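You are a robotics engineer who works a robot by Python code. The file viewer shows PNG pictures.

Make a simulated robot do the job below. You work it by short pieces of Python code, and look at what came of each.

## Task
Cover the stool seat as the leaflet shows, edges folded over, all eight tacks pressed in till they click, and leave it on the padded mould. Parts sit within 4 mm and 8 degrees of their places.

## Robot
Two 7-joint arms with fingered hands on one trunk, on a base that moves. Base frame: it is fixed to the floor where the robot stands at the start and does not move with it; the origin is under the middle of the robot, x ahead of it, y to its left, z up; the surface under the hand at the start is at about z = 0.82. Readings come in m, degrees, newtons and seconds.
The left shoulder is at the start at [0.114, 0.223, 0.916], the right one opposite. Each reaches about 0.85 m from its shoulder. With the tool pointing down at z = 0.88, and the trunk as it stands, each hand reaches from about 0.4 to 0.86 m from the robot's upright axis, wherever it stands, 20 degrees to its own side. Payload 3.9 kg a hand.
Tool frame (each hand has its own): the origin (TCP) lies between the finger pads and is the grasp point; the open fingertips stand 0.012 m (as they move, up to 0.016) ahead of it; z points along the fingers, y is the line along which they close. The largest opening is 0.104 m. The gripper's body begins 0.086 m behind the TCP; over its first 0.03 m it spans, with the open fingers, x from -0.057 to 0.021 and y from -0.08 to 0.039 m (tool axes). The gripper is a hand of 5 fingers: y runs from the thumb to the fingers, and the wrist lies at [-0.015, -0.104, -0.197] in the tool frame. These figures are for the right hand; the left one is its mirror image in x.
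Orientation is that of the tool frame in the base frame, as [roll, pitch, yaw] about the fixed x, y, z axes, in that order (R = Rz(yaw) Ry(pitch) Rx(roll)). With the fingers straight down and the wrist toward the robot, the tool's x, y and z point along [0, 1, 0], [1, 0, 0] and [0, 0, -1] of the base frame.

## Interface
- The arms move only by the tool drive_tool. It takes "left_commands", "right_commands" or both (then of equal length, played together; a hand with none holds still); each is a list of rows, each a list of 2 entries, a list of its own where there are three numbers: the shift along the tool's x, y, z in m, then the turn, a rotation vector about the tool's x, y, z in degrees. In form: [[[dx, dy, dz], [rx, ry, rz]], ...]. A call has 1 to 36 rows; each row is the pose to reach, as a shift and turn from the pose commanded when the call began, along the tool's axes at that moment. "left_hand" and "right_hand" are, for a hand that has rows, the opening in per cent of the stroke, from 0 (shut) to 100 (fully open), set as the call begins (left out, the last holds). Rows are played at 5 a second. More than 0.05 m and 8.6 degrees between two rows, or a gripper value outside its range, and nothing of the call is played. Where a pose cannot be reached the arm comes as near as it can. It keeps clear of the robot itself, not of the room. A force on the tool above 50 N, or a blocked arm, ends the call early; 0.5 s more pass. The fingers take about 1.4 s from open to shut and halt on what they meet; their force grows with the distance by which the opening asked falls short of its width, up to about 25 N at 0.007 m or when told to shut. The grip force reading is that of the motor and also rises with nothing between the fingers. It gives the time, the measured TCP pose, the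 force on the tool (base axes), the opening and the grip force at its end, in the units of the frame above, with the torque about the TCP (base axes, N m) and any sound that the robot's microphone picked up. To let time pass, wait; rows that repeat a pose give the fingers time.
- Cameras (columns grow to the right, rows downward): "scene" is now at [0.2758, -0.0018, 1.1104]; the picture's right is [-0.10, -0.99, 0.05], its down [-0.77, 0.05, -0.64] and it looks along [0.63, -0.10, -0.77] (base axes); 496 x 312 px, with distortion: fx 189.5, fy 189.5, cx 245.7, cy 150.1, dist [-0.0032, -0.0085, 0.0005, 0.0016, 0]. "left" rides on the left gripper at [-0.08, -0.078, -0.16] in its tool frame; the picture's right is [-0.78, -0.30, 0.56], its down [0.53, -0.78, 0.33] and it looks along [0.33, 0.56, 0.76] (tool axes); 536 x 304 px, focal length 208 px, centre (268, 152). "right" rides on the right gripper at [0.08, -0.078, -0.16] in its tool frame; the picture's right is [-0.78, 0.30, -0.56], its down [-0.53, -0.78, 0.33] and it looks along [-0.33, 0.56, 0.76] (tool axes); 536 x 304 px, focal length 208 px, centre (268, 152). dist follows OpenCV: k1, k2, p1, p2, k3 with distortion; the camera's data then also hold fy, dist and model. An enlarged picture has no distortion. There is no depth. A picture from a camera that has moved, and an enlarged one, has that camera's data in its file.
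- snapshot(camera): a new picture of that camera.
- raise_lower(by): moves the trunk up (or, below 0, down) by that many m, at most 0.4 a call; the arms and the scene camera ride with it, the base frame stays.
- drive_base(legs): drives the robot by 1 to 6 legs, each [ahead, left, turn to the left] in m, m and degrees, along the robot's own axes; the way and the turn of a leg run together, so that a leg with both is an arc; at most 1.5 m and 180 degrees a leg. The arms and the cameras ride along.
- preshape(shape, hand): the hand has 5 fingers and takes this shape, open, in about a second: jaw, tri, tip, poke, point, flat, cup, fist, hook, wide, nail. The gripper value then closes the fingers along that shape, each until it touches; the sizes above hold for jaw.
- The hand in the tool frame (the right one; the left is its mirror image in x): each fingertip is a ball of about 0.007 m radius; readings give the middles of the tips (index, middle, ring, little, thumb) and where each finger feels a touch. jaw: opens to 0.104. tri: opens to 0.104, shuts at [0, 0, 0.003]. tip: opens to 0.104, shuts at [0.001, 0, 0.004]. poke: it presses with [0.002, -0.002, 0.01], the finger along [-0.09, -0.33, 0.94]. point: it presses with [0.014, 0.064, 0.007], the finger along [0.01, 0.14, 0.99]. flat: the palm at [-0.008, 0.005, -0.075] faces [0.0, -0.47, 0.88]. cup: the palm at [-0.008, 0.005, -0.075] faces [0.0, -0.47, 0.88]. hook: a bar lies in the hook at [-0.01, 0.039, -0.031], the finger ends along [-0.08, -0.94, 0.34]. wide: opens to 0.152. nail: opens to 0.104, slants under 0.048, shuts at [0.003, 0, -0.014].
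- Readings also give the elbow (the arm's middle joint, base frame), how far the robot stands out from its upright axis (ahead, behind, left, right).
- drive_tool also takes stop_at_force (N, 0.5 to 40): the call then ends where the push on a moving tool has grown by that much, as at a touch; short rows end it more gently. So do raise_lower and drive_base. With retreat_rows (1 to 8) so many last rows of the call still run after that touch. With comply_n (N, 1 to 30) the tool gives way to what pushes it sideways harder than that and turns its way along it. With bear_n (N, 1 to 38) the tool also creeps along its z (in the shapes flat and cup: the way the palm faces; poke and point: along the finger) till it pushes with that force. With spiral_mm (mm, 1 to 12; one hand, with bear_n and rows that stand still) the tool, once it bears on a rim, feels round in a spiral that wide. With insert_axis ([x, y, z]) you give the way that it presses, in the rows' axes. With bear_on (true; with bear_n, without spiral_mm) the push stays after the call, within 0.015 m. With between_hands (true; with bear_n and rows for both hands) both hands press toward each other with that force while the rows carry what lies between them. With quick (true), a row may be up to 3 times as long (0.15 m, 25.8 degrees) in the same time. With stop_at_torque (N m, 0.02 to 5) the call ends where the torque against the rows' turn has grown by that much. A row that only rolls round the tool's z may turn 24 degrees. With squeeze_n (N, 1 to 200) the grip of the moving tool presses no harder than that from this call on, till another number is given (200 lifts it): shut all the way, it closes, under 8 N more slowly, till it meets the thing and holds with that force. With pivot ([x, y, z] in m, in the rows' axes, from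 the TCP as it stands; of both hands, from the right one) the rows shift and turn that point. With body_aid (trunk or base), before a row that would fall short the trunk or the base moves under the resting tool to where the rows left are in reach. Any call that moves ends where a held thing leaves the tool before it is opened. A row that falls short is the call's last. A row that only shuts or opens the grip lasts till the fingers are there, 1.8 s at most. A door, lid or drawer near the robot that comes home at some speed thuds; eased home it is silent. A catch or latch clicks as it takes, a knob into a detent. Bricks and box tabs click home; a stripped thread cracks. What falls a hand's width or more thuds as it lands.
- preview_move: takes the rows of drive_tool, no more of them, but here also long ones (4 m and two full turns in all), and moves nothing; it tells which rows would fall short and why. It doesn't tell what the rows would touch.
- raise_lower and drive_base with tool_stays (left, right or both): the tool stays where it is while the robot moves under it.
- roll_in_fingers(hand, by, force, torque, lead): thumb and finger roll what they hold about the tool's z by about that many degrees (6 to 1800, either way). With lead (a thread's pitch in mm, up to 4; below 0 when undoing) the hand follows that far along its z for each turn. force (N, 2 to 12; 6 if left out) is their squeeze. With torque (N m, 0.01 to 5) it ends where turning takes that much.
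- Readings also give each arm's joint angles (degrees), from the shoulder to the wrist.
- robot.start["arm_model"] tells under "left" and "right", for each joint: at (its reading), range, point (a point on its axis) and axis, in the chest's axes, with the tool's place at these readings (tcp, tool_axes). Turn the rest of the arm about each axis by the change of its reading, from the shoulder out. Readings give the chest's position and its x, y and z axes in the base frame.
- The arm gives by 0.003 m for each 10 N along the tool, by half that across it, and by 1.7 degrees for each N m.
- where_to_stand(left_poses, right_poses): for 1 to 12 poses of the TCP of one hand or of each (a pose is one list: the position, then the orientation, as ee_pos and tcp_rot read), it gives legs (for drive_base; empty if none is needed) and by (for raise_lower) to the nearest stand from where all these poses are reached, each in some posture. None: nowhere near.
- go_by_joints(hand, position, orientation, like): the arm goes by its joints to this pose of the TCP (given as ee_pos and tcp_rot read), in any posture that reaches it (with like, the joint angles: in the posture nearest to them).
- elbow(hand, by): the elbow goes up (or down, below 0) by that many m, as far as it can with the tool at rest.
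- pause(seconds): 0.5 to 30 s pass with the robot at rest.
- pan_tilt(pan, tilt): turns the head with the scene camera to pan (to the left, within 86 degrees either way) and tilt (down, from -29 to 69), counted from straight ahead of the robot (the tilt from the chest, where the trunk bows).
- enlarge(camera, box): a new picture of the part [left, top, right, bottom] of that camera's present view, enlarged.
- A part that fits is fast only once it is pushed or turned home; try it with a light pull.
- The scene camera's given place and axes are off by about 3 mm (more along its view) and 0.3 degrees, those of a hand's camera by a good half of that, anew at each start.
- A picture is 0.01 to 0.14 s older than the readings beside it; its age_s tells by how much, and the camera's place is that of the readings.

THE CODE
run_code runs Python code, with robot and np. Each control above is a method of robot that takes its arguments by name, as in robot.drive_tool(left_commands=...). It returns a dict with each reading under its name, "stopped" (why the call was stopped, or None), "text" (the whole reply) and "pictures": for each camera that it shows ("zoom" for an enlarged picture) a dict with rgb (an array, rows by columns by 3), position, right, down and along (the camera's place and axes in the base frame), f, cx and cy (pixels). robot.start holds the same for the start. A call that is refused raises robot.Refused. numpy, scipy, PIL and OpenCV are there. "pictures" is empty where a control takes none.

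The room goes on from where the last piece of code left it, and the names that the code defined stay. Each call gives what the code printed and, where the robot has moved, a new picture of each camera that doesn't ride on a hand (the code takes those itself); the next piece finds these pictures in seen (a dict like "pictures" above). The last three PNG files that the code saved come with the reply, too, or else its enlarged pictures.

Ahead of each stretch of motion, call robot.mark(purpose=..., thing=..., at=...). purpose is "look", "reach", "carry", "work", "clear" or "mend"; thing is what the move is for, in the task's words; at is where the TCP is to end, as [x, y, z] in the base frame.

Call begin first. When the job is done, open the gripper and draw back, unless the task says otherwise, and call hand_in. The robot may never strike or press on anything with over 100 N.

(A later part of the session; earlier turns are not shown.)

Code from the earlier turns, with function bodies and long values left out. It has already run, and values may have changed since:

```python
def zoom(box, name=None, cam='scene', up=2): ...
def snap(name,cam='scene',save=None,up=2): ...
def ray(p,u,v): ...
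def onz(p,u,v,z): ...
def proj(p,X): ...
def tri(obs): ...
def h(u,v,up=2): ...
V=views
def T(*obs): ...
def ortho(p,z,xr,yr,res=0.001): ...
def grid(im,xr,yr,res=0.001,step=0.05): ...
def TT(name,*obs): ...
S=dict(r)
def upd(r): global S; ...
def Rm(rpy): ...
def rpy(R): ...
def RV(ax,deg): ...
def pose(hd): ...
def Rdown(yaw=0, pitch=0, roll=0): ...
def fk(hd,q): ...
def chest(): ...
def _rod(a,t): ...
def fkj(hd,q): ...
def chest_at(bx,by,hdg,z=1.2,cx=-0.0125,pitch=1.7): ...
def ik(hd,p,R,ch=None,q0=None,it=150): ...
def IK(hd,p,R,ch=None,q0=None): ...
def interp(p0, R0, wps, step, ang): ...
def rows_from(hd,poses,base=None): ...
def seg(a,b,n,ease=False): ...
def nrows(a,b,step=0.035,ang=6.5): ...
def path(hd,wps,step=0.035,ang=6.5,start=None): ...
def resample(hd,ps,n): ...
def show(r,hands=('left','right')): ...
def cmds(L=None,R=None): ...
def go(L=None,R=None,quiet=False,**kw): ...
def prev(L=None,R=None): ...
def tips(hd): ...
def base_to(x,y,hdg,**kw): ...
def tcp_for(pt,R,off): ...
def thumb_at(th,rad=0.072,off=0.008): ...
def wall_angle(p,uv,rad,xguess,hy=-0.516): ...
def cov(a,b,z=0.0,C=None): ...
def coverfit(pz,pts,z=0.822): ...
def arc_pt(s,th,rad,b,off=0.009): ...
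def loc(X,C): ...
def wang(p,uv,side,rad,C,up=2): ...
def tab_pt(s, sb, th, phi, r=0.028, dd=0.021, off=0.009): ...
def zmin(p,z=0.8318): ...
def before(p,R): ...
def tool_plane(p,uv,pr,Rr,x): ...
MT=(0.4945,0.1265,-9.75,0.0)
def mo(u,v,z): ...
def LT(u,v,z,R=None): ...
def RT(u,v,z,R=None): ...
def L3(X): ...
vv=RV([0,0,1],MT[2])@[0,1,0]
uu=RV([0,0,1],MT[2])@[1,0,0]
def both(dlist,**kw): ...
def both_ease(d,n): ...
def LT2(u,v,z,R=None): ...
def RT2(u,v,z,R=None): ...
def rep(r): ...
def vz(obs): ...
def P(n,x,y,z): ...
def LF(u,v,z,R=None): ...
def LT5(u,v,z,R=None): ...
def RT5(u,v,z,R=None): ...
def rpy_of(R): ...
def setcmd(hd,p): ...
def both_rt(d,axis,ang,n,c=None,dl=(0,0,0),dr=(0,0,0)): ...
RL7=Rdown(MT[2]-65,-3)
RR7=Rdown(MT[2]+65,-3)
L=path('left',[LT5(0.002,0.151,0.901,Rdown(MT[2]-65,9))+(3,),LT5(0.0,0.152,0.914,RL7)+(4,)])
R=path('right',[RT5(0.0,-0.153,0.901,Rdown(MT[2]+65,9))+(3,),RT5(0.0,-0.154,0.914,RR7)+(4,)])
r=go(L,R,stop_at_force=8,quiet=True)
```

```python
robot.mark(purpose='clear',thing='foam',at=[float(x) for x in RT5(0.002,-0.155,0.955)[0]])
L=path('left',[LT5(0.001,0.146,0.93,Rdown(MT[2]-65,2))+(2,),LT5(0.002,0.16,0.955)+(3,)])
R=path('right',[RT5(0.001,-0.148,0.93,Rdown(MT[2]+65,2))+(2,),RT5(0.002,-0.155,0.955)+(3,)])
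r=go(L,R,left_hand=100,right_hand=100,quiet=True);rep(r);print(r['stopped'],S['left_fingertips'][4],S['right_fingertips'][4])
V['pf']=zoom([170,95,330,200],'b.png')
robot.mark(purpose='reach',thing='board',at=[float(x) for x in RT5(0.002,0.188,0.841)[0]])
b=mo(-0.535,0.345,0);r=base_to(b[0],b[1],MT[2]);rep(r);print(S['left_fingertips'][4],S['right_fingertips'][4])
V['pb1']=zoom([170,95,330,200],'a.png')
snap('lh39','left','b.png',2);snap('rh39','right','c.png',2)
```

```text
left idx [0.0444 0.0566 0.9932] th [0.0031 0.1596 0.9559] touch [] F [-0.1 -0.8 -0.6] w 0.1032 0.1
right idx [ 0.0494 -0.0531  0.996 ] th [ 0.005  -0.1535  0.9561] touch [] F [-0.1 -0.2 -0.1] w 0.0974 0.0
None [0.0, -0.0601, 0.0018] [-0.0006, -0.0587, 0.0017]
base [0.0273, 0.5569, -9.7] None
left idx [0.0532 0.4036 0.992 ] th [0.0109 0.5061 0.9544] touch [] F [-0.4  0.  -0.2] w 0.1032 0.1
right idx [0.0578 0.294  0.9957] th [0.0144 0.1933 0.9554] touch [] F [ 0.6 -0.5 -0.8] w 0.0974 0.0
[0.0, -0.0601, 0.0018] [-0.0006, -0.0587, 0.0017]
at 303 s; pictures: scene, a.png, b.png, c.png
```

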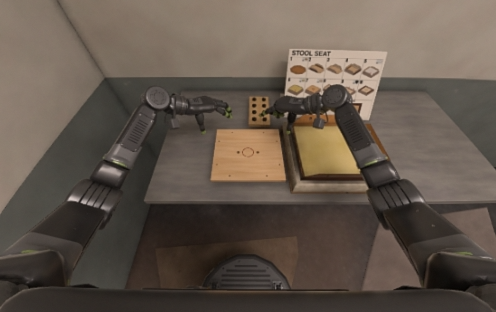

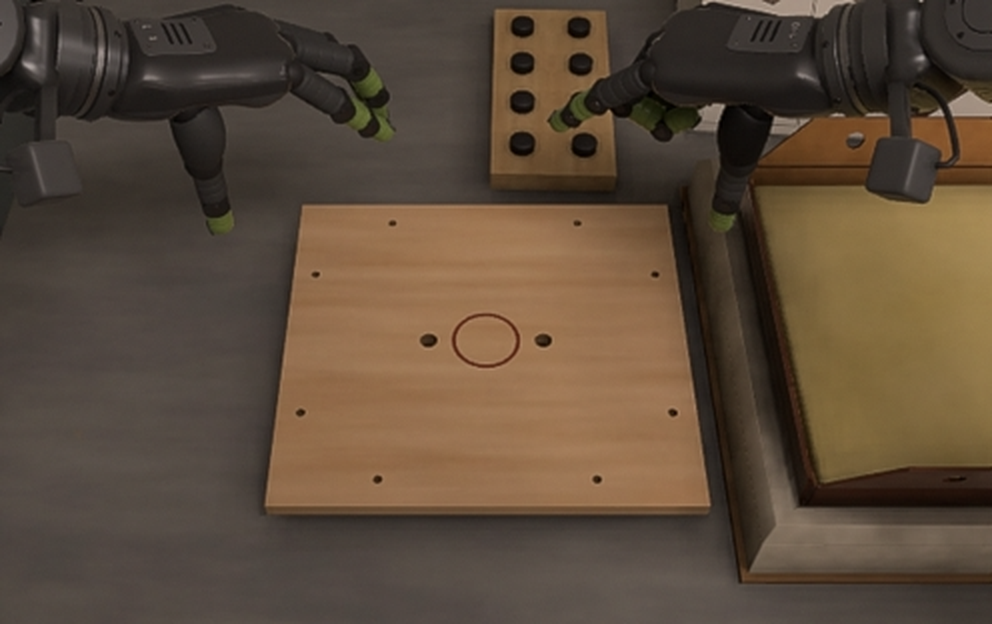

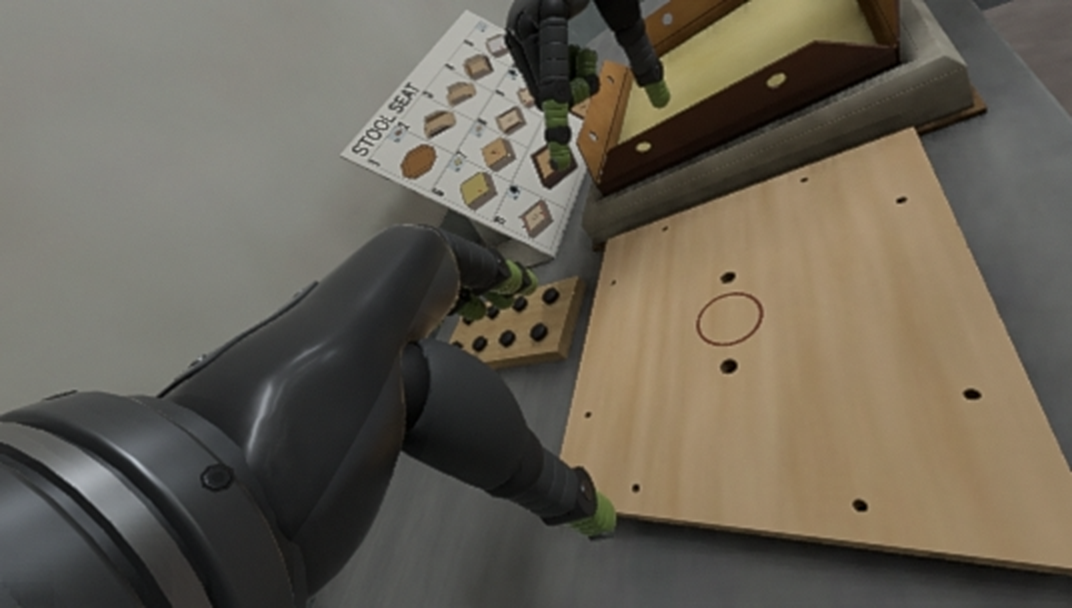

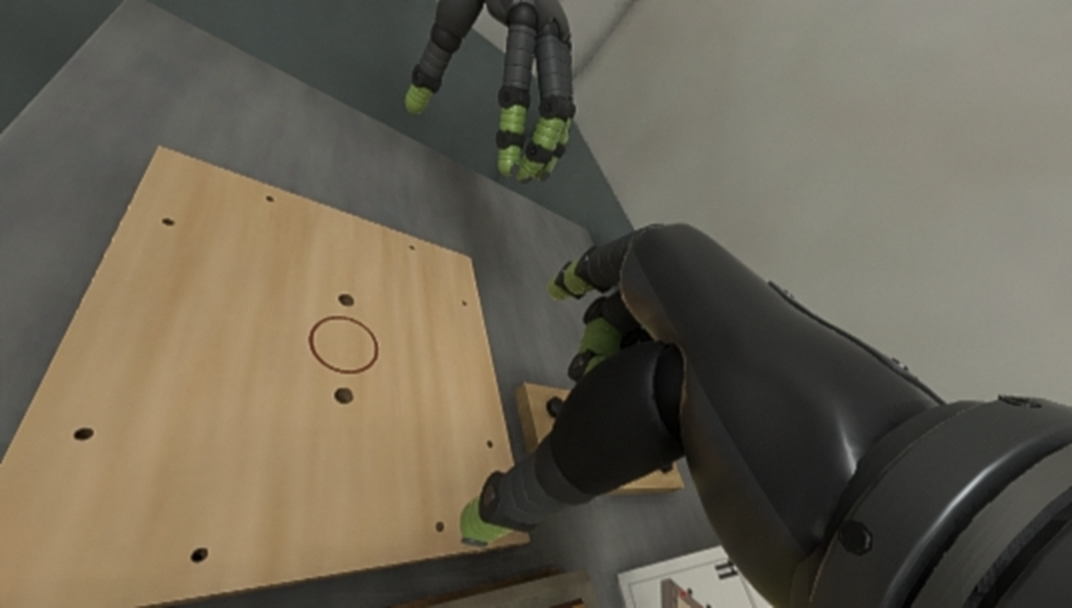

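```python
def cent(n,x,y,rad=5):
    # centroid of a dark blob near 2x pixel (x,y); returns native pixel
    im=V[n]['rgb'].astype(float).sum(2);cx,cy=h(x,y)
    for it in range(3):
        x0,y0=int(round(cx)),int(round(cy));xs=np.arange(max(x0-rad,0),min(x0+rad+1,im.shape[1]));ys=np.arange(max(y0-rad,0),min(y0+rad+1,im.shape[0]))
        w=im[np.ix_(ys,xs)];bg=np.median(np.r_[w[0],w[-1],w[:,0],w[:,-1]]);d=np.clip(bg-w,0,None);d=np.clip(d-0.25*d.max(),0,0.4*d.max())
        cx=(d.sum(0)@xs)/d.sum();cy=(d.sum(1)@ys)/d.sum()
    return np.array([cx,cy])
obsB={'pb1':{'NL':(378,479),'NR':(597,479),'FL':(392,223),'FR':(577,223),'LN':(300,412),'LF':(315,274),'RN':(672,412),'RF':(655,274),'VL':(428,340),'VR':(543,340)},
'lh39':{'NL':(971,394),'NR':(901,200),'FL':(588,414),'FR':(613,283),'LN':(860,505),'LF':(636,488),'RN':(804,180),'RF':(665,229),'VL':(729,366),'VR':(728,277)},
'rh39':{'NL':(167,222),'NR':(83,433),'FL':(465,303),'FR':(490,444),'LN':(269,199),'LF':(412,248),'RN':(199,555),'RF':(439,526),'VL':(346,299),'VR':(344,396)}}
CB={n:{k:cent(n,*q,rad=7 if k[0]=='V' or k in('NL','NR','LN','RN') else 4) for k,q in o.items()} for n,o in obsB.items()}
for k in obsB['pb1']:
    a=tri([(V[n],*CB[n][k]) for n in ('lh39','rh39')]);b=tri([(V[n],*CB[n][k]) for n in CB])
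    print(k,np.round(L3(a[0]),4),a[1],np.round(L3(b[0]),4),b[1],' z=.847:',[np.round(L3(onz(V[n],*CB[n][k],0.847))[:2],4).tolist() for n in CB])
print('corners',[P('pb1',*q,0.847) for q in ((265,506),(710,506),(668,205),(302,205))],P('lh39',914,127,0.847),P('lh39',607,241,0.847),P('rh39',159,146,0.847),P('rh39',471,258,0.847),P('rh39',529,541,0.847))
```

```text
NL [-0.1094  0.4074  0.8488] [0.0014, 0.0014] [-0.1087  0.4076  0.85  ] [0.0014, 0.0009, 0.0022]  z=.847: [[-0.1054, 0.4082], [-0.1081, 0.4066], [-0.1109, 0.4093]]
NR [-0.1088  0.2686  0.8485] [0.0012, 0.0012] [-0.1082  0.2686  0.8496] [0.0014, 0.0011, 0.0018]  z=.847: [[-0.1052, 0.268], [-0.1077, 0.2672], [-0.1101, 0.2693]]
FL [0.1081 0.4083 0.8497] [0.0006, 0.0006] [0.1091 0.4082 0.8513] [0.0036, 0.0012, 0.0024]  z=.847: [[0.118, 0.4089], [0.111, 0.4067], [0.1094, 0.4106]]
FR [0.1092 0.2695 0.8495] [0.0006, 0.0006] [0.1101 0.2694 0.851 ] [0.0033, 0.0011, 0.0022]  z=.847: [[0.1183, 0.2682], [0.1119, 0.2665], [0.1104, 0.2705]]
LN [-0.06    0.4609  0.8497] [0.0014, 0.0014] [-0.0594  0.461   0.8511] [0.0019, 0.0006, 0.0024]  z=.847: [[-0.0545, 0.4624], [-0.0583, 0.4601], [-0.0611, 0.464]]
LF [0.0568 0.4628 0.8571] [0.002, 0.002] [0.057  0.4619 0.8575] [0.0013, 0.0025, 0.0017]  z=.847: [[0.0668, 0.4627], [0.0606, 0.4602], [0.0654, 0.4767]]
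RN [-0.0596  0.2118  0.8648] [0.002, 0.002] [-0.0606  0.2138  0.8627] [0.0045, 0.0043, 0.0017]  z=.847: [[-0.0541, 0.2141], [-0.0551, 0.1873], [-0.0594, 0.2156]]
RF [0.0568 0.2137 0.8609] [0.0039, 0.0039] [0.0565 0.215  0.8607] [0.0019, 0.0043, 0.0037]  z=.847: [[0.0672, 0.2139], [0.0702, 0.1925], [0.0605, 0.2163]]
VL [-0.0004  0.3785  0.8492] [0.0009, 0.0009] [0.0003 0.3783 0.8507] [0.0024, 0.0007, 0.0022]  z=.847: [[0.0062, 0.3785], [0.0015, 0.3769], [-0.0006, 0.3801]]
VR [0.0002 0.2991 0.8489] [0.001, 0.001] [0.0009 0.2989 0.8503] [0.0024, 0.0009, 0.0021]  z=.847: [[0.0063, 0.2982], [0.0019, 0.297], [-0.0001, 0.2999]]
corners [array([-0.1249,  0.4778,  0.847 ]), array([-0.1244,  0.1982,  0.847 ]), array([0.1373, 0.1969, 0.847 ]), array([0.1368, 0.4793, 0.847 ])] [-0.1273  0.1982  0.847 ] [0.132  0.1999 0.847 ] [-0.1303  0.4786  0.847 ] [0.1301 0.4801 0.847 ] [0.1299 0.2005 0.847 ]
at 303 s; pictures: none, as the robot has not moved
```

```python
def onu(n,x,y,u):
    o,d=ray(V[n],*h(x,y));o=L3(o);d=RV([0,0,1],-MT[2])@d;return np.round(o+d*(u-o[0])/d[0],4)
def onv(n,x,y,v):
    o,d=ray(V[n],*h(x,y));o=L3(o);d=RV([0,0,1],-MT[2])@d;return np.round(o+d*(v-o[1])/d[1],4)
print('thumb ball',onu('pb1',720,220,0.019))
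for uu_ in (0.019,0.005):
    print([onu('pb1',*q,uu_).tolist() for q in ((733,228),(742,200),(752,175),(762,150),(770,120))])
print('flap top',onu('lh39',810,42,-0.09),P('lh39',810,42,0.92),P('lh39',812,47,0.918))
V['z1']=zoom([230,170,300,200],'a.png')
V['z2']=zoom([380,245,480,304],'b.png','left')
V['z3']=zoom([240,95,310,195],'c.png')
```

```text
thumb ball [0.019  0.1917 0.9557]
[[0.019, 0.1822, 0.9483], [0.019, 0.1813, 0.9737], [0.019, 0.1794, 0.9951], [0.019, 0.1775, 1.0155], [0.019, 0.1777, 1.0387]]
[[0.005, 0.1869, 0.9634], [0.005, 0.1861, 0.988], [0.005, 0.1842, 1.0088], [0.005, 0.1824, 1.0286], [0.005, 0.1826, 1.0512]]
flap top [-0.09    0.4603  1.066 ] [-0.0849  0.1511  0.92  ] [-0.0853  0.156   0.918 ]
at 306 s; pictures: a.png, b.png, c.png
```

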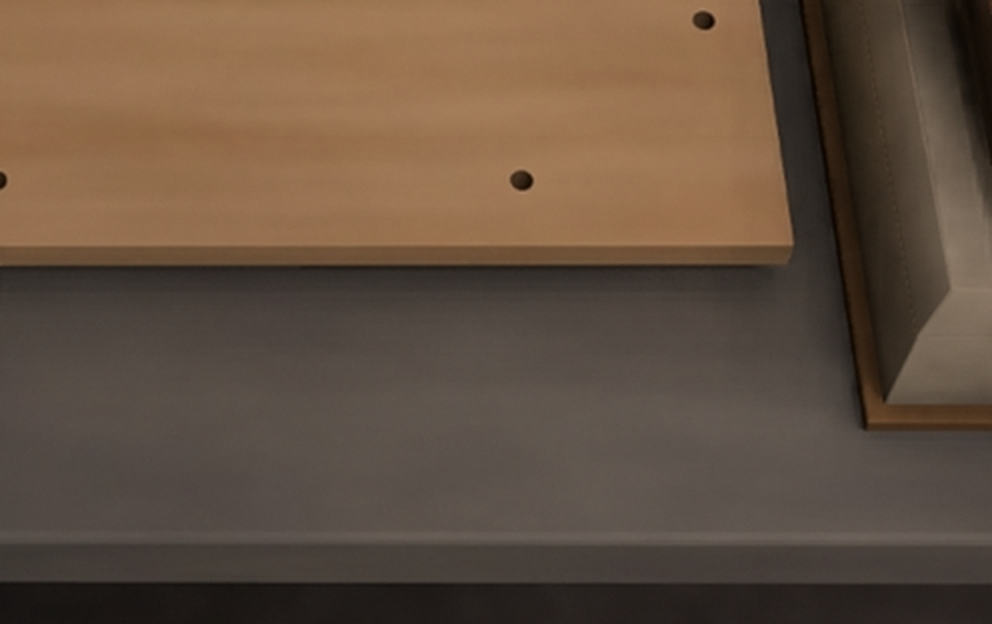

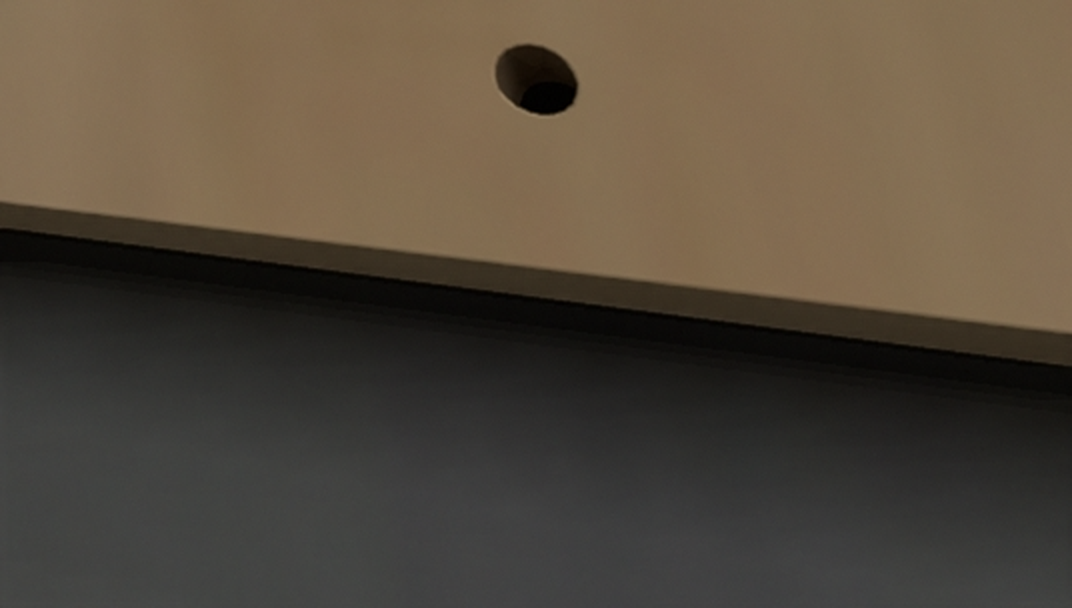

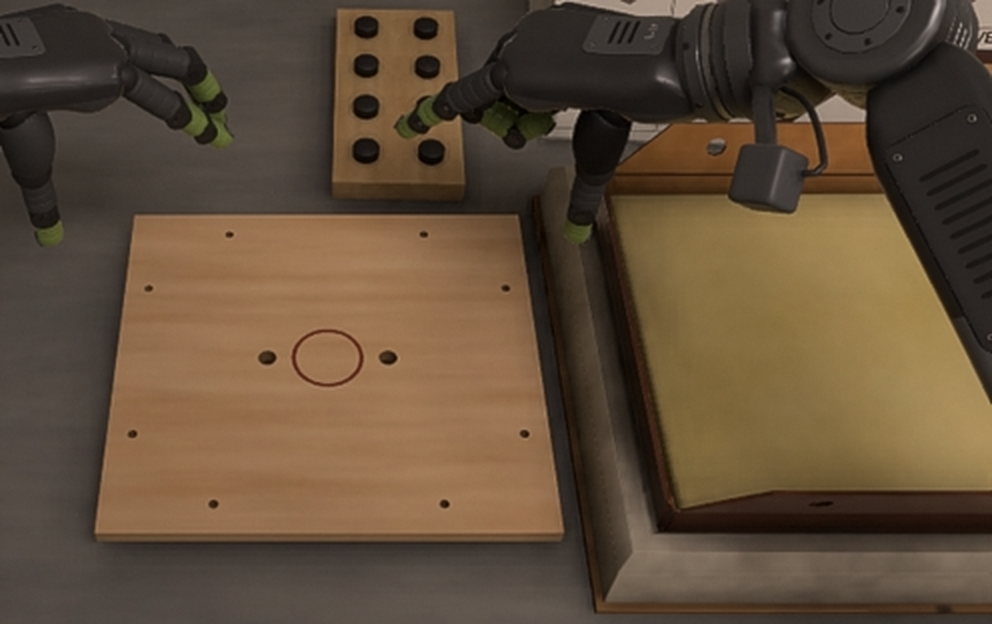

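```python
t=P('z1',600,246,0.849);print(t,onu('z1',600,265,t[0]),'mould base',P('z1',867,424,0.826),P('z1',884,401,0.826),P('z1',917,335,0.855),P('z1',948,289,0.87))
L=path('left',[LT5(0.0,0.491,0.935)+(3,)]);R=path('right',[RT5(0.0,0.1895,0.935)+(3,)])
r=go(L,R,quiet=True);rep(r)
r=upd(robot.raise_lower(by=-0.08));rep(r);print(r['stopped'],S['chest position'])
V['pb2']=zoom([170,95,330,200],'a.png')
snap('lh40','left','b.png',2);snap('rh40','right','c.png',2)
```

```text
[-0.1258  0.2489  0.849 ] [-0.1258  0.2477  0.8387] mould base [-0.165   0.1805  0.826 ] [-0.1586  0.1751  0.826 ] [-0.1544  0.1718  0.855 ] [-0.1493  0.1663  0.87  ]
left idx [0.0397 0.3884 0.9753] th [-0.0019  0.4914  0.9381] touch [] F [-1.1 -0.2  0.5] w 0.1032 0.1
right idx [0.0438 0.2899 0.9768] th [-0.0006  0.1896  0.9365] touch [] F [-0.1 -1.2 -0.2] w 0.0974 0.1
left idx [0.0407 0.3865 0.8958] th [-0.0008  0.4895  0.8586] touch [] F [0.7 0.7 0.2] w 0.1032 0.0
right idx [0.0437 0.2894 0.8978] th [-0.0005  0.1888  0.8579] touch [] F [ 0.7 -0.4  0. ] w 0.0974 0.0
None [0.0056, 0.5615, 1.188]
at 312 s; pictures: scene, a.png, b.png, c.png
```

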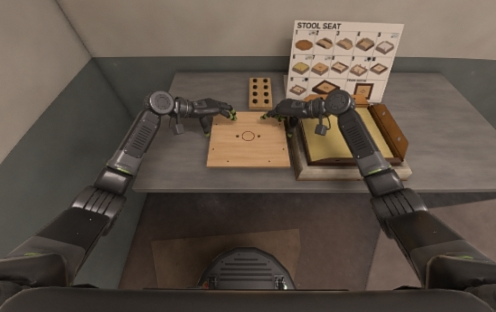

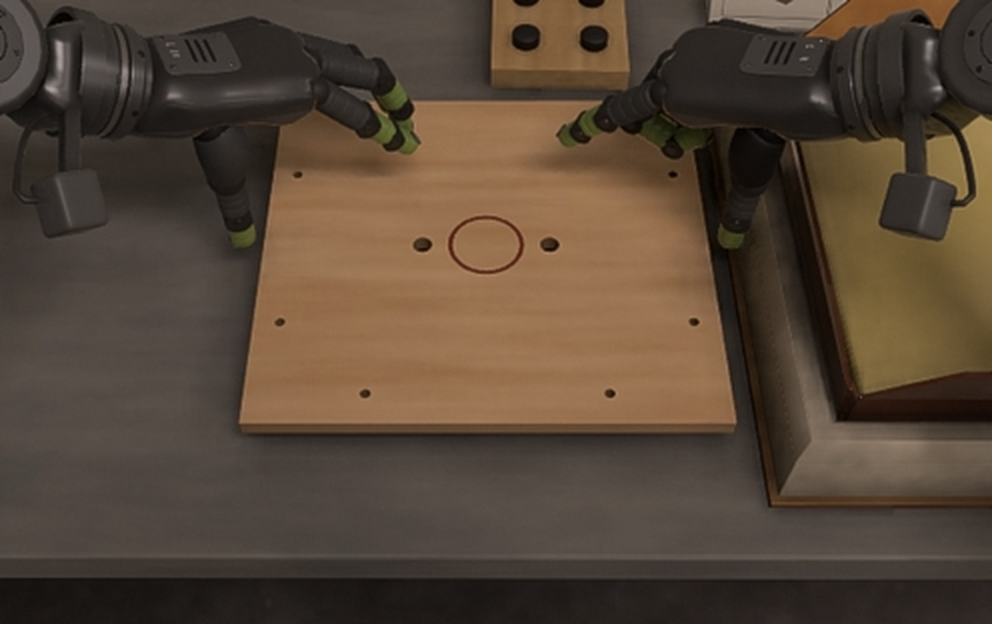

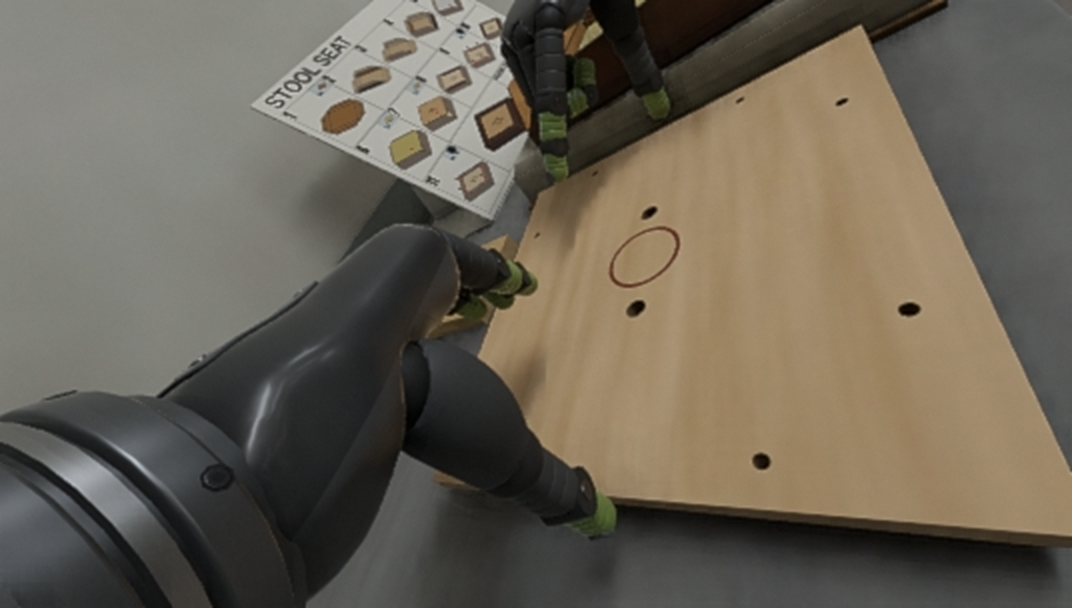

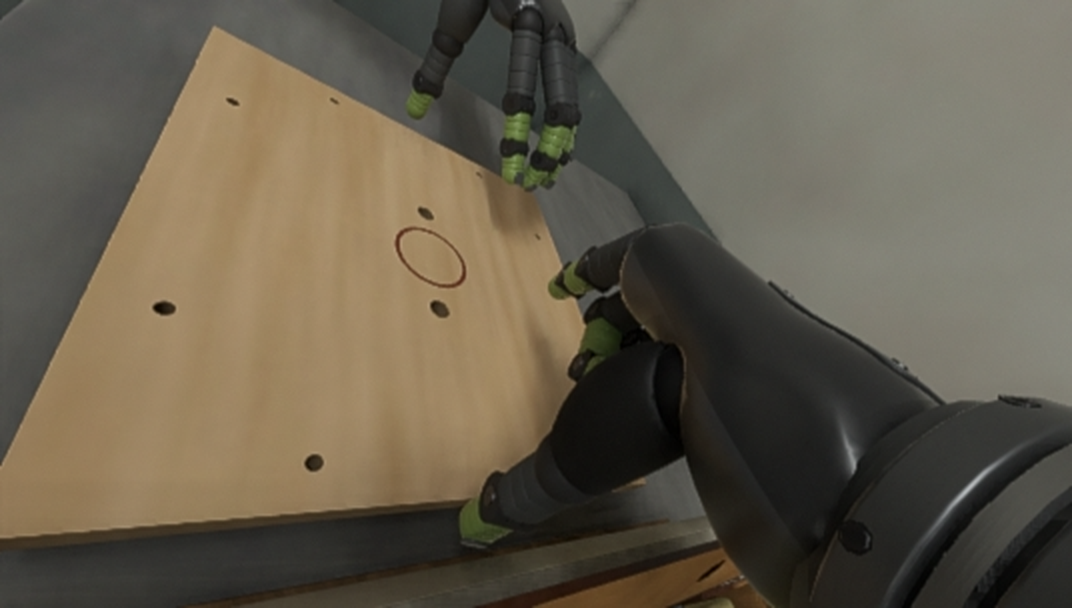

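```python
for n,qs in (('lh40',((636,308),(650,212),(761,461),(909,309))),('rh40',((439,309),(426,213),(314,462),(164,308))),('pb2',((422,244),(549,244)))):
    print(n,[np.round(L3(onz(V[n],*cent(n,*q,rad=7),0.849))[:2],4).tolist() for q in qs])
print('sc thumbs',P('pb2',243,237,0.8586),P('pb2',730,237,0.8579))
```

```text
lh40 [[-0.0004, 0.38], [-0.0004, 0.3019], [-0.0594, 0.4625], [-0.1085, 0.4098]]
rh40 [[-0.0021, 0.2989], [-0.0026, 0.3777], [-0.0608, 0.2157], [-0.1108, 0.2687]]
pb2 [[0.0041, 0.3784], [0.0043, 0.2984]]
sc thumbs [0.002  0.4895 0.8586] [0.0029 0.1867 0.8579]
at 312 s; pictures: none, as the robot has not moved
```

```python
pl,Rl=pose('left');pr,Rr=pose('right')
L=path('left',[(pl+[0,0,-0.016]+0.0005*uu,Rl,3),(pl+[0,0,-0.018]-0.002*vv+0.0005*uu,Rl,1)])
R=path('right',[(pr+[0,0,-0.016]+0.001*vv,Rr,3),(pr+[0,0,-0.0175]+0.002*vv,Rr,1)])
r=go(L,R,quiet=True);rep(r)
robot.mark(purpose='carry',thing='board',at=[float(x) for x in RT5(0.002,-0.148,0.897)[0]])
Z=[[[0,0,0],[0,0,0]]]*8
r=upd(robot.drive_tool(left_commands=Z,right_commands=Z,between_hands=True,bear_n=12));rep(r);print(r['stopped'],S['left_fingertips'][4],S['right_fingertips'][4])
ok=abs(r['left_force'][1])>8 and abs(r['right_force'][1])>8
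if ok:
    r=upd(robot.raise_lower(by=0.012));rep(r);print(r['stopped'],S['left_fingertips'][4],S['right_fingertips'][4])
V['pb3']=zoom([170,95,330,200],'a.png')
snap('lh41','left','b.png',2);snap('rh41','right','c.png',2)
```

```text
left idx [0.0405 0.3854 0.8769] th [-0.0009  0.4885  0.8397] touch [] F [0.3 0.1 0.2] w 0.1032 0.1
right idx [0.0441 0.2901 0.8784] th [-0.0002  0.1896  0.8385] touch [] F [0.3 0.1 1.1] w 0.0974 0.0
left idx [0.0406 0.3756 0.8762] th [-0.0008  0.4848  0.8414] touch [array([-0.0015,  0.4803,  0.8443])] F [-0.7 16.5  1.5] w 0.1032 0.1
right idx [0.0449 0.3009 0.8784] th [-0.0007  0.1933  0.839 ] touch [array([-0.0012,  0.1992,  0.8441])] F [ -0.5 -14.4  -0.6] w 0.0975 0.1
None [0.0017, -0.0646, -0.0012] [-0.0023, -0.0652, 0.0006]
left idx [0.0412 0.3773 0.8857] th [0.0016 0.4838 0.85  ] touch [array([0.0008, 0.4782, 0.8523])] F [ 0.3 20.7 -2.5] w 0.1032 0.1
right idx [0.0452 0.2976 0.8872] th [-0.0008  0.1916  0.8491] touch [array([0.0002, 0.1978, 0.8533])] F [ -0.2 -19.5  -2. ] w 0.0953 0.0
None [0.0018, -0.062, 0.0011] [-0.0011, -0.0636, 0.0]
at 319 s; pictures: scene, a.png, b.png, c.png
```

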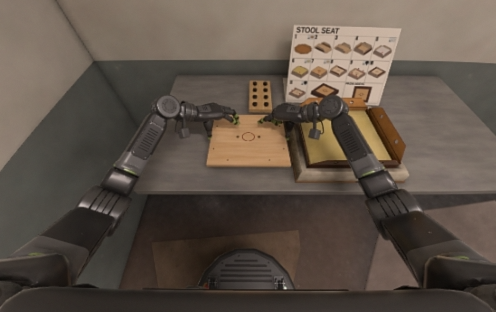

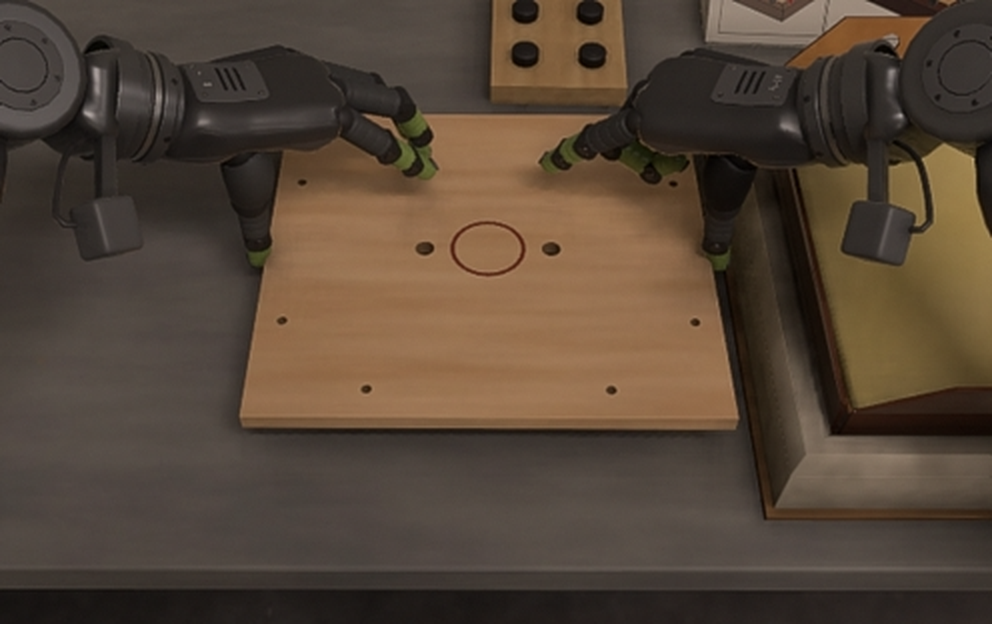

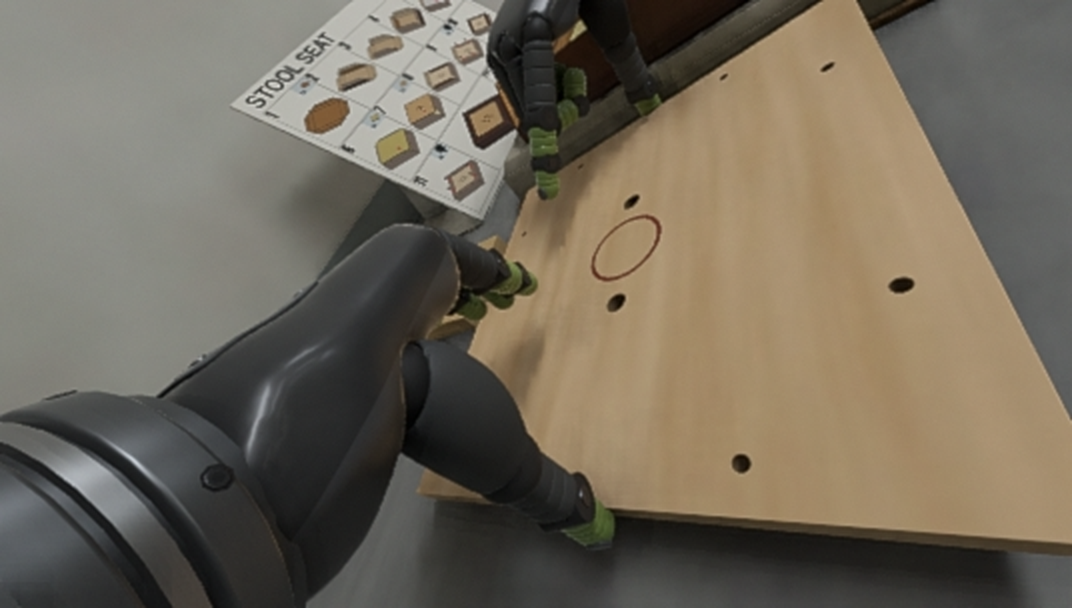

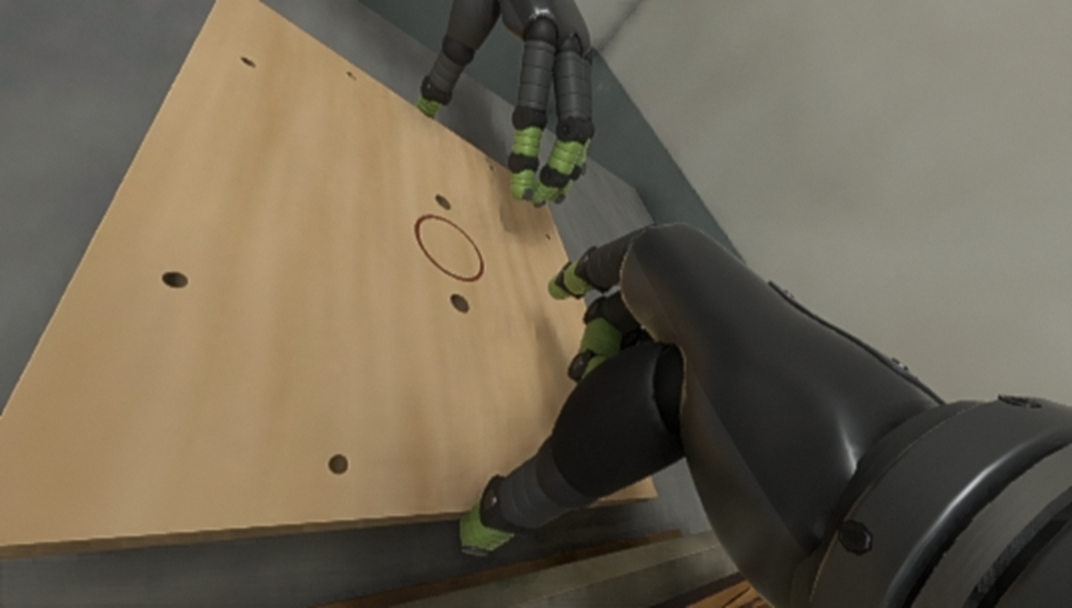

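```python
from scipy.optimize import least_squares
BH={'NL':(-0.109,0.0697),'NR':(-0.109,-0.0697),'FL':(0.109,0.0697),'FR':(0.109,-0.0697),'LN':(-0.0597,0.1237),'LF':(0.0597,0.1237),'RN':(-0.0597,-0.1237),'RF':(0.0597,-0.1237),'VL':(0,0.04),'VR':(0,-0.04)}
QM=RV([0,0,1],MT[2])
def bpts(x,keys):
    Q=RV([0,0,1],x[5])@RV([0,1,0],x[4])@RV([1,0,0],x[3])
    return np.array([mo(x[0],x[1],x[2])+QM@Q@np.array([*BH[k],0]) for k in keys])
def bfit(n,x0,keys=None,it=2,rad=6,show=True,thr=2.0):
    x=np.array(x0,float);keys=keys or list(BH);H,W=V[n]['rgb'].shape[:2]
    for _ in range(it):
        pr=proj(V[n],bpts(x,keys));ks=[];ob=[]
        for k,q in zip(keys,pr):
            if 6<q[0]<W-6 and 6<q[1]<H-6:
                ks.append(k);ob.append(cent(n,q[0]*2+0.5,q[1]*2+0.5,rad))
        ob=np.array(ob)
        s=least_squares(lambda x:(proj(V[n],bpts(x,ks))-ob).ravel(),x,loss='soft_l1',f_scale=0.3,x_scale=[1e-3,1e-3,1e-3,0.3,0.3,0.3]);x=s.x
    if show: print(n,np.round(x[:3],4),'roll,pitch,yaw',np.round(x[3:],2),'res',dict(zip(ks,np.round(np.linalg.norm(s.fun.reshape(-1,2),axis=1),1))))
    return x
def bfit_obs(n,obs,x0,rad=6):
    ks=list(obs);ob=np.array([cent(n,*obs[k],rad) for k in ks])
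    s=least_squares(lambda x:(proj(V[n],bpts(x,ks))-ob).ravel(),np.array(x0,float),loss='soft_l1',f_scale=0.3,x_scale=[1e-3,1e-3,1e-3,0.3,0.3,0.3]);x=s.x
    print(n,np.round(x[:3],4),'roll,pitch,yaw',np.round(x[3:],2),'res',np.round(np.linalg.norm(s.fun.reshape(-1,2),axis=1),1));return x
x0=[0,0.338,0.85,0,0,0]
bfit_obs('pb1',obsB['pb1'],x0)
bfit_obs('pb3',{'NL':(366,388),'NR':(611,390),'LN':(281,320),'LF':(302,182),'RN':(695,322),'RF':(673,184),'VL':(425,248),'VR':(551,249)},x0)
bfit_obs('lh41',{'NL':(901,285),'NR':(827,66),'LN':(741,463),'VL':(616,302),'VR':(631,201)},x0,8)
bfit_obs('rh41',{'NL':(248,62),'NR':(175,279),'RN':(338,464),'VL':(443,202),'VR':(459,302)},x0,8)
```

```text
pb1 [0.0035 0.3384 0.8505] roll,pitch,yaw [ 0.03 -1.29  0.12] res [0.3 0.4 0.1 0.1 0.3 0.3 0.3 0.2 0.1 0.1]
pb3 [0.0054 0.3373 0.8592] roll,pitch,yaw [-0.18  2.08 -0.16] res [0.3 0.3 0.6 0.2 0.1 4.8 0.2 0.3]
lh41 [0.0025 0.3379 0.8555] roll,pitch,yaw [ 0.4   3.82 -0.13] res [0.7 0.4 0.6 0.2 1.7]
rh41 [0.0004 0.3373 0.8564] roll,pitch,yaw [-0.73  5.4   0.21] res [0.5 0.8 0.4 3.1 0.3]
at 319 s; pictures: none, as the robot has not moved
```

```python
print(S['left_fingertips'])
ft=np.array(S['left_fingertips']);th=np.array([0.0015,-0.062,0.001])
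for p_,rv in ((14.5,8),(14,8),(13.5,8)):
    R_=RV(vv,rv)@Rdown(MT[2]-65,p_);print(p_,rv,np.round((ft[:4]-th)@R_.T@QM,4).tolist())
```

```text
[[-0.0065, 0.0568, 0.004], [0.0109, 0.0583, 0.0043], [0.0275, 0.06, 0.0008], [0.0426, 0.0567, -0.019], [0.0018, -0.062, 0.0011]]
14.5 8 [[0.045, -0.1083, 0.0208], [0.0613, -0.1023, 0.0186], [0.077, -0.096, 0.0202], [0.0897, -0.0822, 0.037]]
14 8 [[0.045, -0.1085, 0.0198], [0.0612, -0.1025, 0.0176], [0.077, -0.0963, 0.0192], [0.0898, -0.0826, 0.036]]
13.5 8 [[0.0449, -0.1087, 0.0187], [0.0612, -0.1027, 0.0165], [0.077, -0.0965, 0.0181], [0.0898, -0.083, 0.035]]
at 319 s; pictures: none, as the robot has not moved
```

```python
robot.mark(purpose='mend',thing='board',at=[float(x) for x in RT5(0.011,0.1905,0.840)[0]])
r=upd(robot.raise_lower(by=-0.011));rep(r)
RL8=RV(vv,8)@Rdown(MT[2]-65,13.5)
pl,Rl=pose('left');pr,Rr=pose('right')
L=path('left',[(pl+0.013*vv,Rl,2),LT5(0.005,0.492,0.842,RV(vv,4)@Rdown(MT[2]-65,17))+(2,),LT5(0.012,0.490,0.8415,RL8)+(2,)])
R=path('right',[(pr-0.013*vv,Rr,2),(pr-0.0135*vv+0.005*uu,Rr,2),(pr-0.0125*vv+0.012*uu,Rr,2)])
r=go(L,R,left_hand=100,right_hand=100,quiet=True);rep(r);print(r['stopped'],S['left_fingertips'][4],S['right_fingertips'][4]);print(np.round([L3(t) for t in tips('left')],4))
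V['pb4']=zoom([170,95,330,200],'a.png')
snap('lh42','left','b.png',2);snap('rh42','right','c.png',2)
x=bfit('pb4',[0.0035,0.338,0.8505,0,-1.3,0],keys=['NL','NR','LN','RN','VL','VR','LF'])
```

```text
left idx [0.0395 0.3781 0.8752] th [-0.0013  0.4839  0.8406] touch [array([-0.0014,  0.478 ,  0.8436])] F [ 0.1 22.   0.3] w 0.1032 0.0
right idx [0.0437 0.2979 0.8778] th [-0.0009  0.1941  0.8402] touch [array([-0.0021,  0.1994,  0.8433])] F [  0.4 -19.9  -0.8] w 0.0977 0.1
left idx [0.0576 0.3771 0.8622] th [0.013  0.4801 0.8414] touch [array([0.013 , 0.4747, 0.8427])] F [ 0.4  9.7 -1.4] w 0.0982 0.1
right idx [0.0555 0.2891 0.8795] th [0.01   0.1891 0.8403] touch [array([0.0105, 0.1946, 0.8428])] F [  0.3 -10.2  -1.1] w 0.0927 0.0
None [-0.0007, -0.0572, 0.0025] [0.0006, -0.0585, 0.0025]
[[0.0576 0.3771 0.8622]
 [0.0739 0.383  0.8599]
 [0.0896 0.3892 0.8613]
 [0.1026 0.403  0.8779]
 [0.013  0.4801 0.8414]]
pb4 [-0.0037  0.3362  0.8712] roll,pitch,yaw [-10.15 -16.97  -2.91] res {'NL': np.float64(5.4), 'NR': np.float64(6.7), 'LN': np.float64(3.7), 'RN': np.float64(7.2), 'VL': np.float64(2.9), 'VR': np.float64(0.1), 'LF': np.float64(0.2)}
at 322 s; pictures: scene, a.png, b.png, c.png
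```

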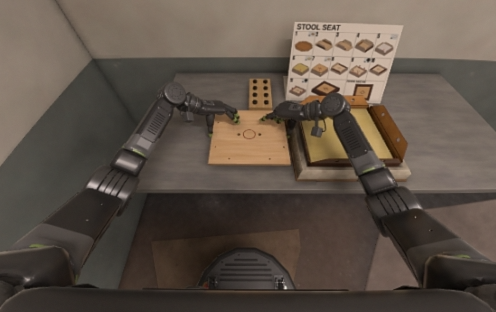

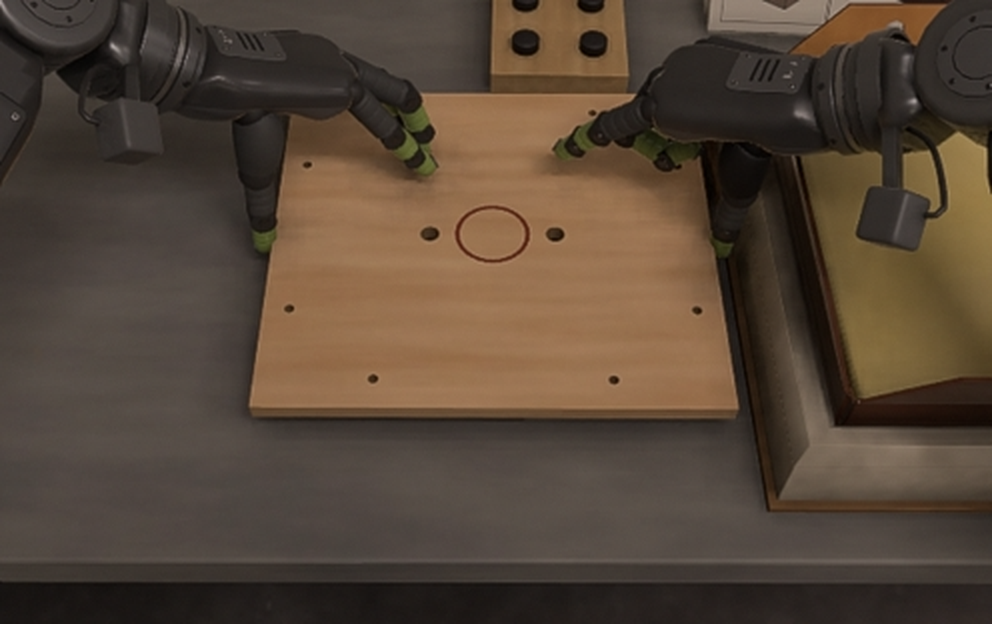

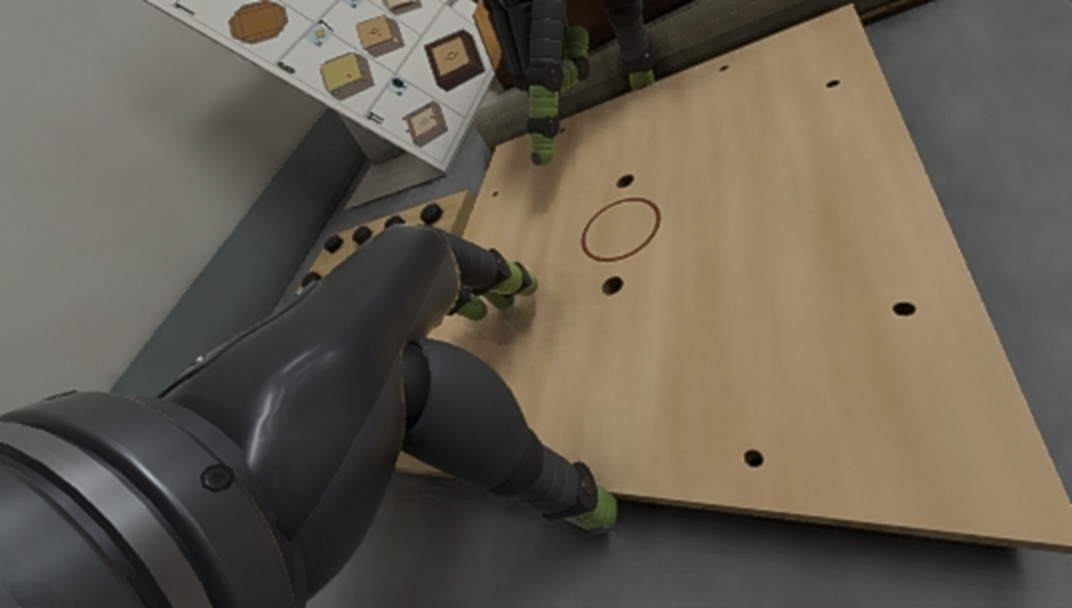

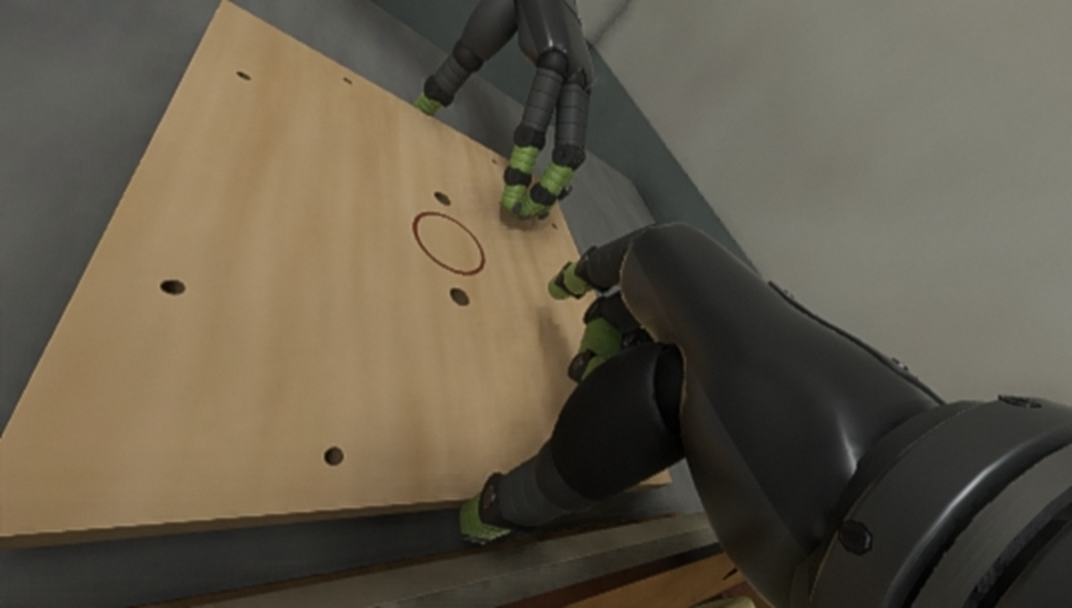

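```python
pl,Rl=pose('left');pr,Rr=pose('right')
L=path('left',[(pl+0.026*vv,Rl,3),(pl+0.026*vv,Rl,3)])
R=path('right',[(pr-0.006*vv,Rr,3),(pr-0.006*vv,Rr,3)])
r=go(L,R,quiet=True);rep(r);print(r['stopped'],S['left_fingertips'][4],S['right_fingertips'][4])
V['pb5']=zoom([170,95,330,200],'a.png')
snap('lh43','left','b.png',2);snap('rh43','right','c.png',2)
```

```text
left idx [0.0571 0.4003 0.8655] th [0.012  0.5044 0.844 ] touch [] F [-1.  -0.2  0.1] w 0.1014 0.1
right idx [0.0537 0.2886 0.881 ] th [0.0081 0.1881 0.8414] touch [] F [-0.8  0.4  0.5] w 0.098 0.0
None [0.0001, -0.0585, 0.002] [-0.0002, -0.0591, 0.0011]
at 326 s; pictures: scene, a.png, b.png, c.png
```

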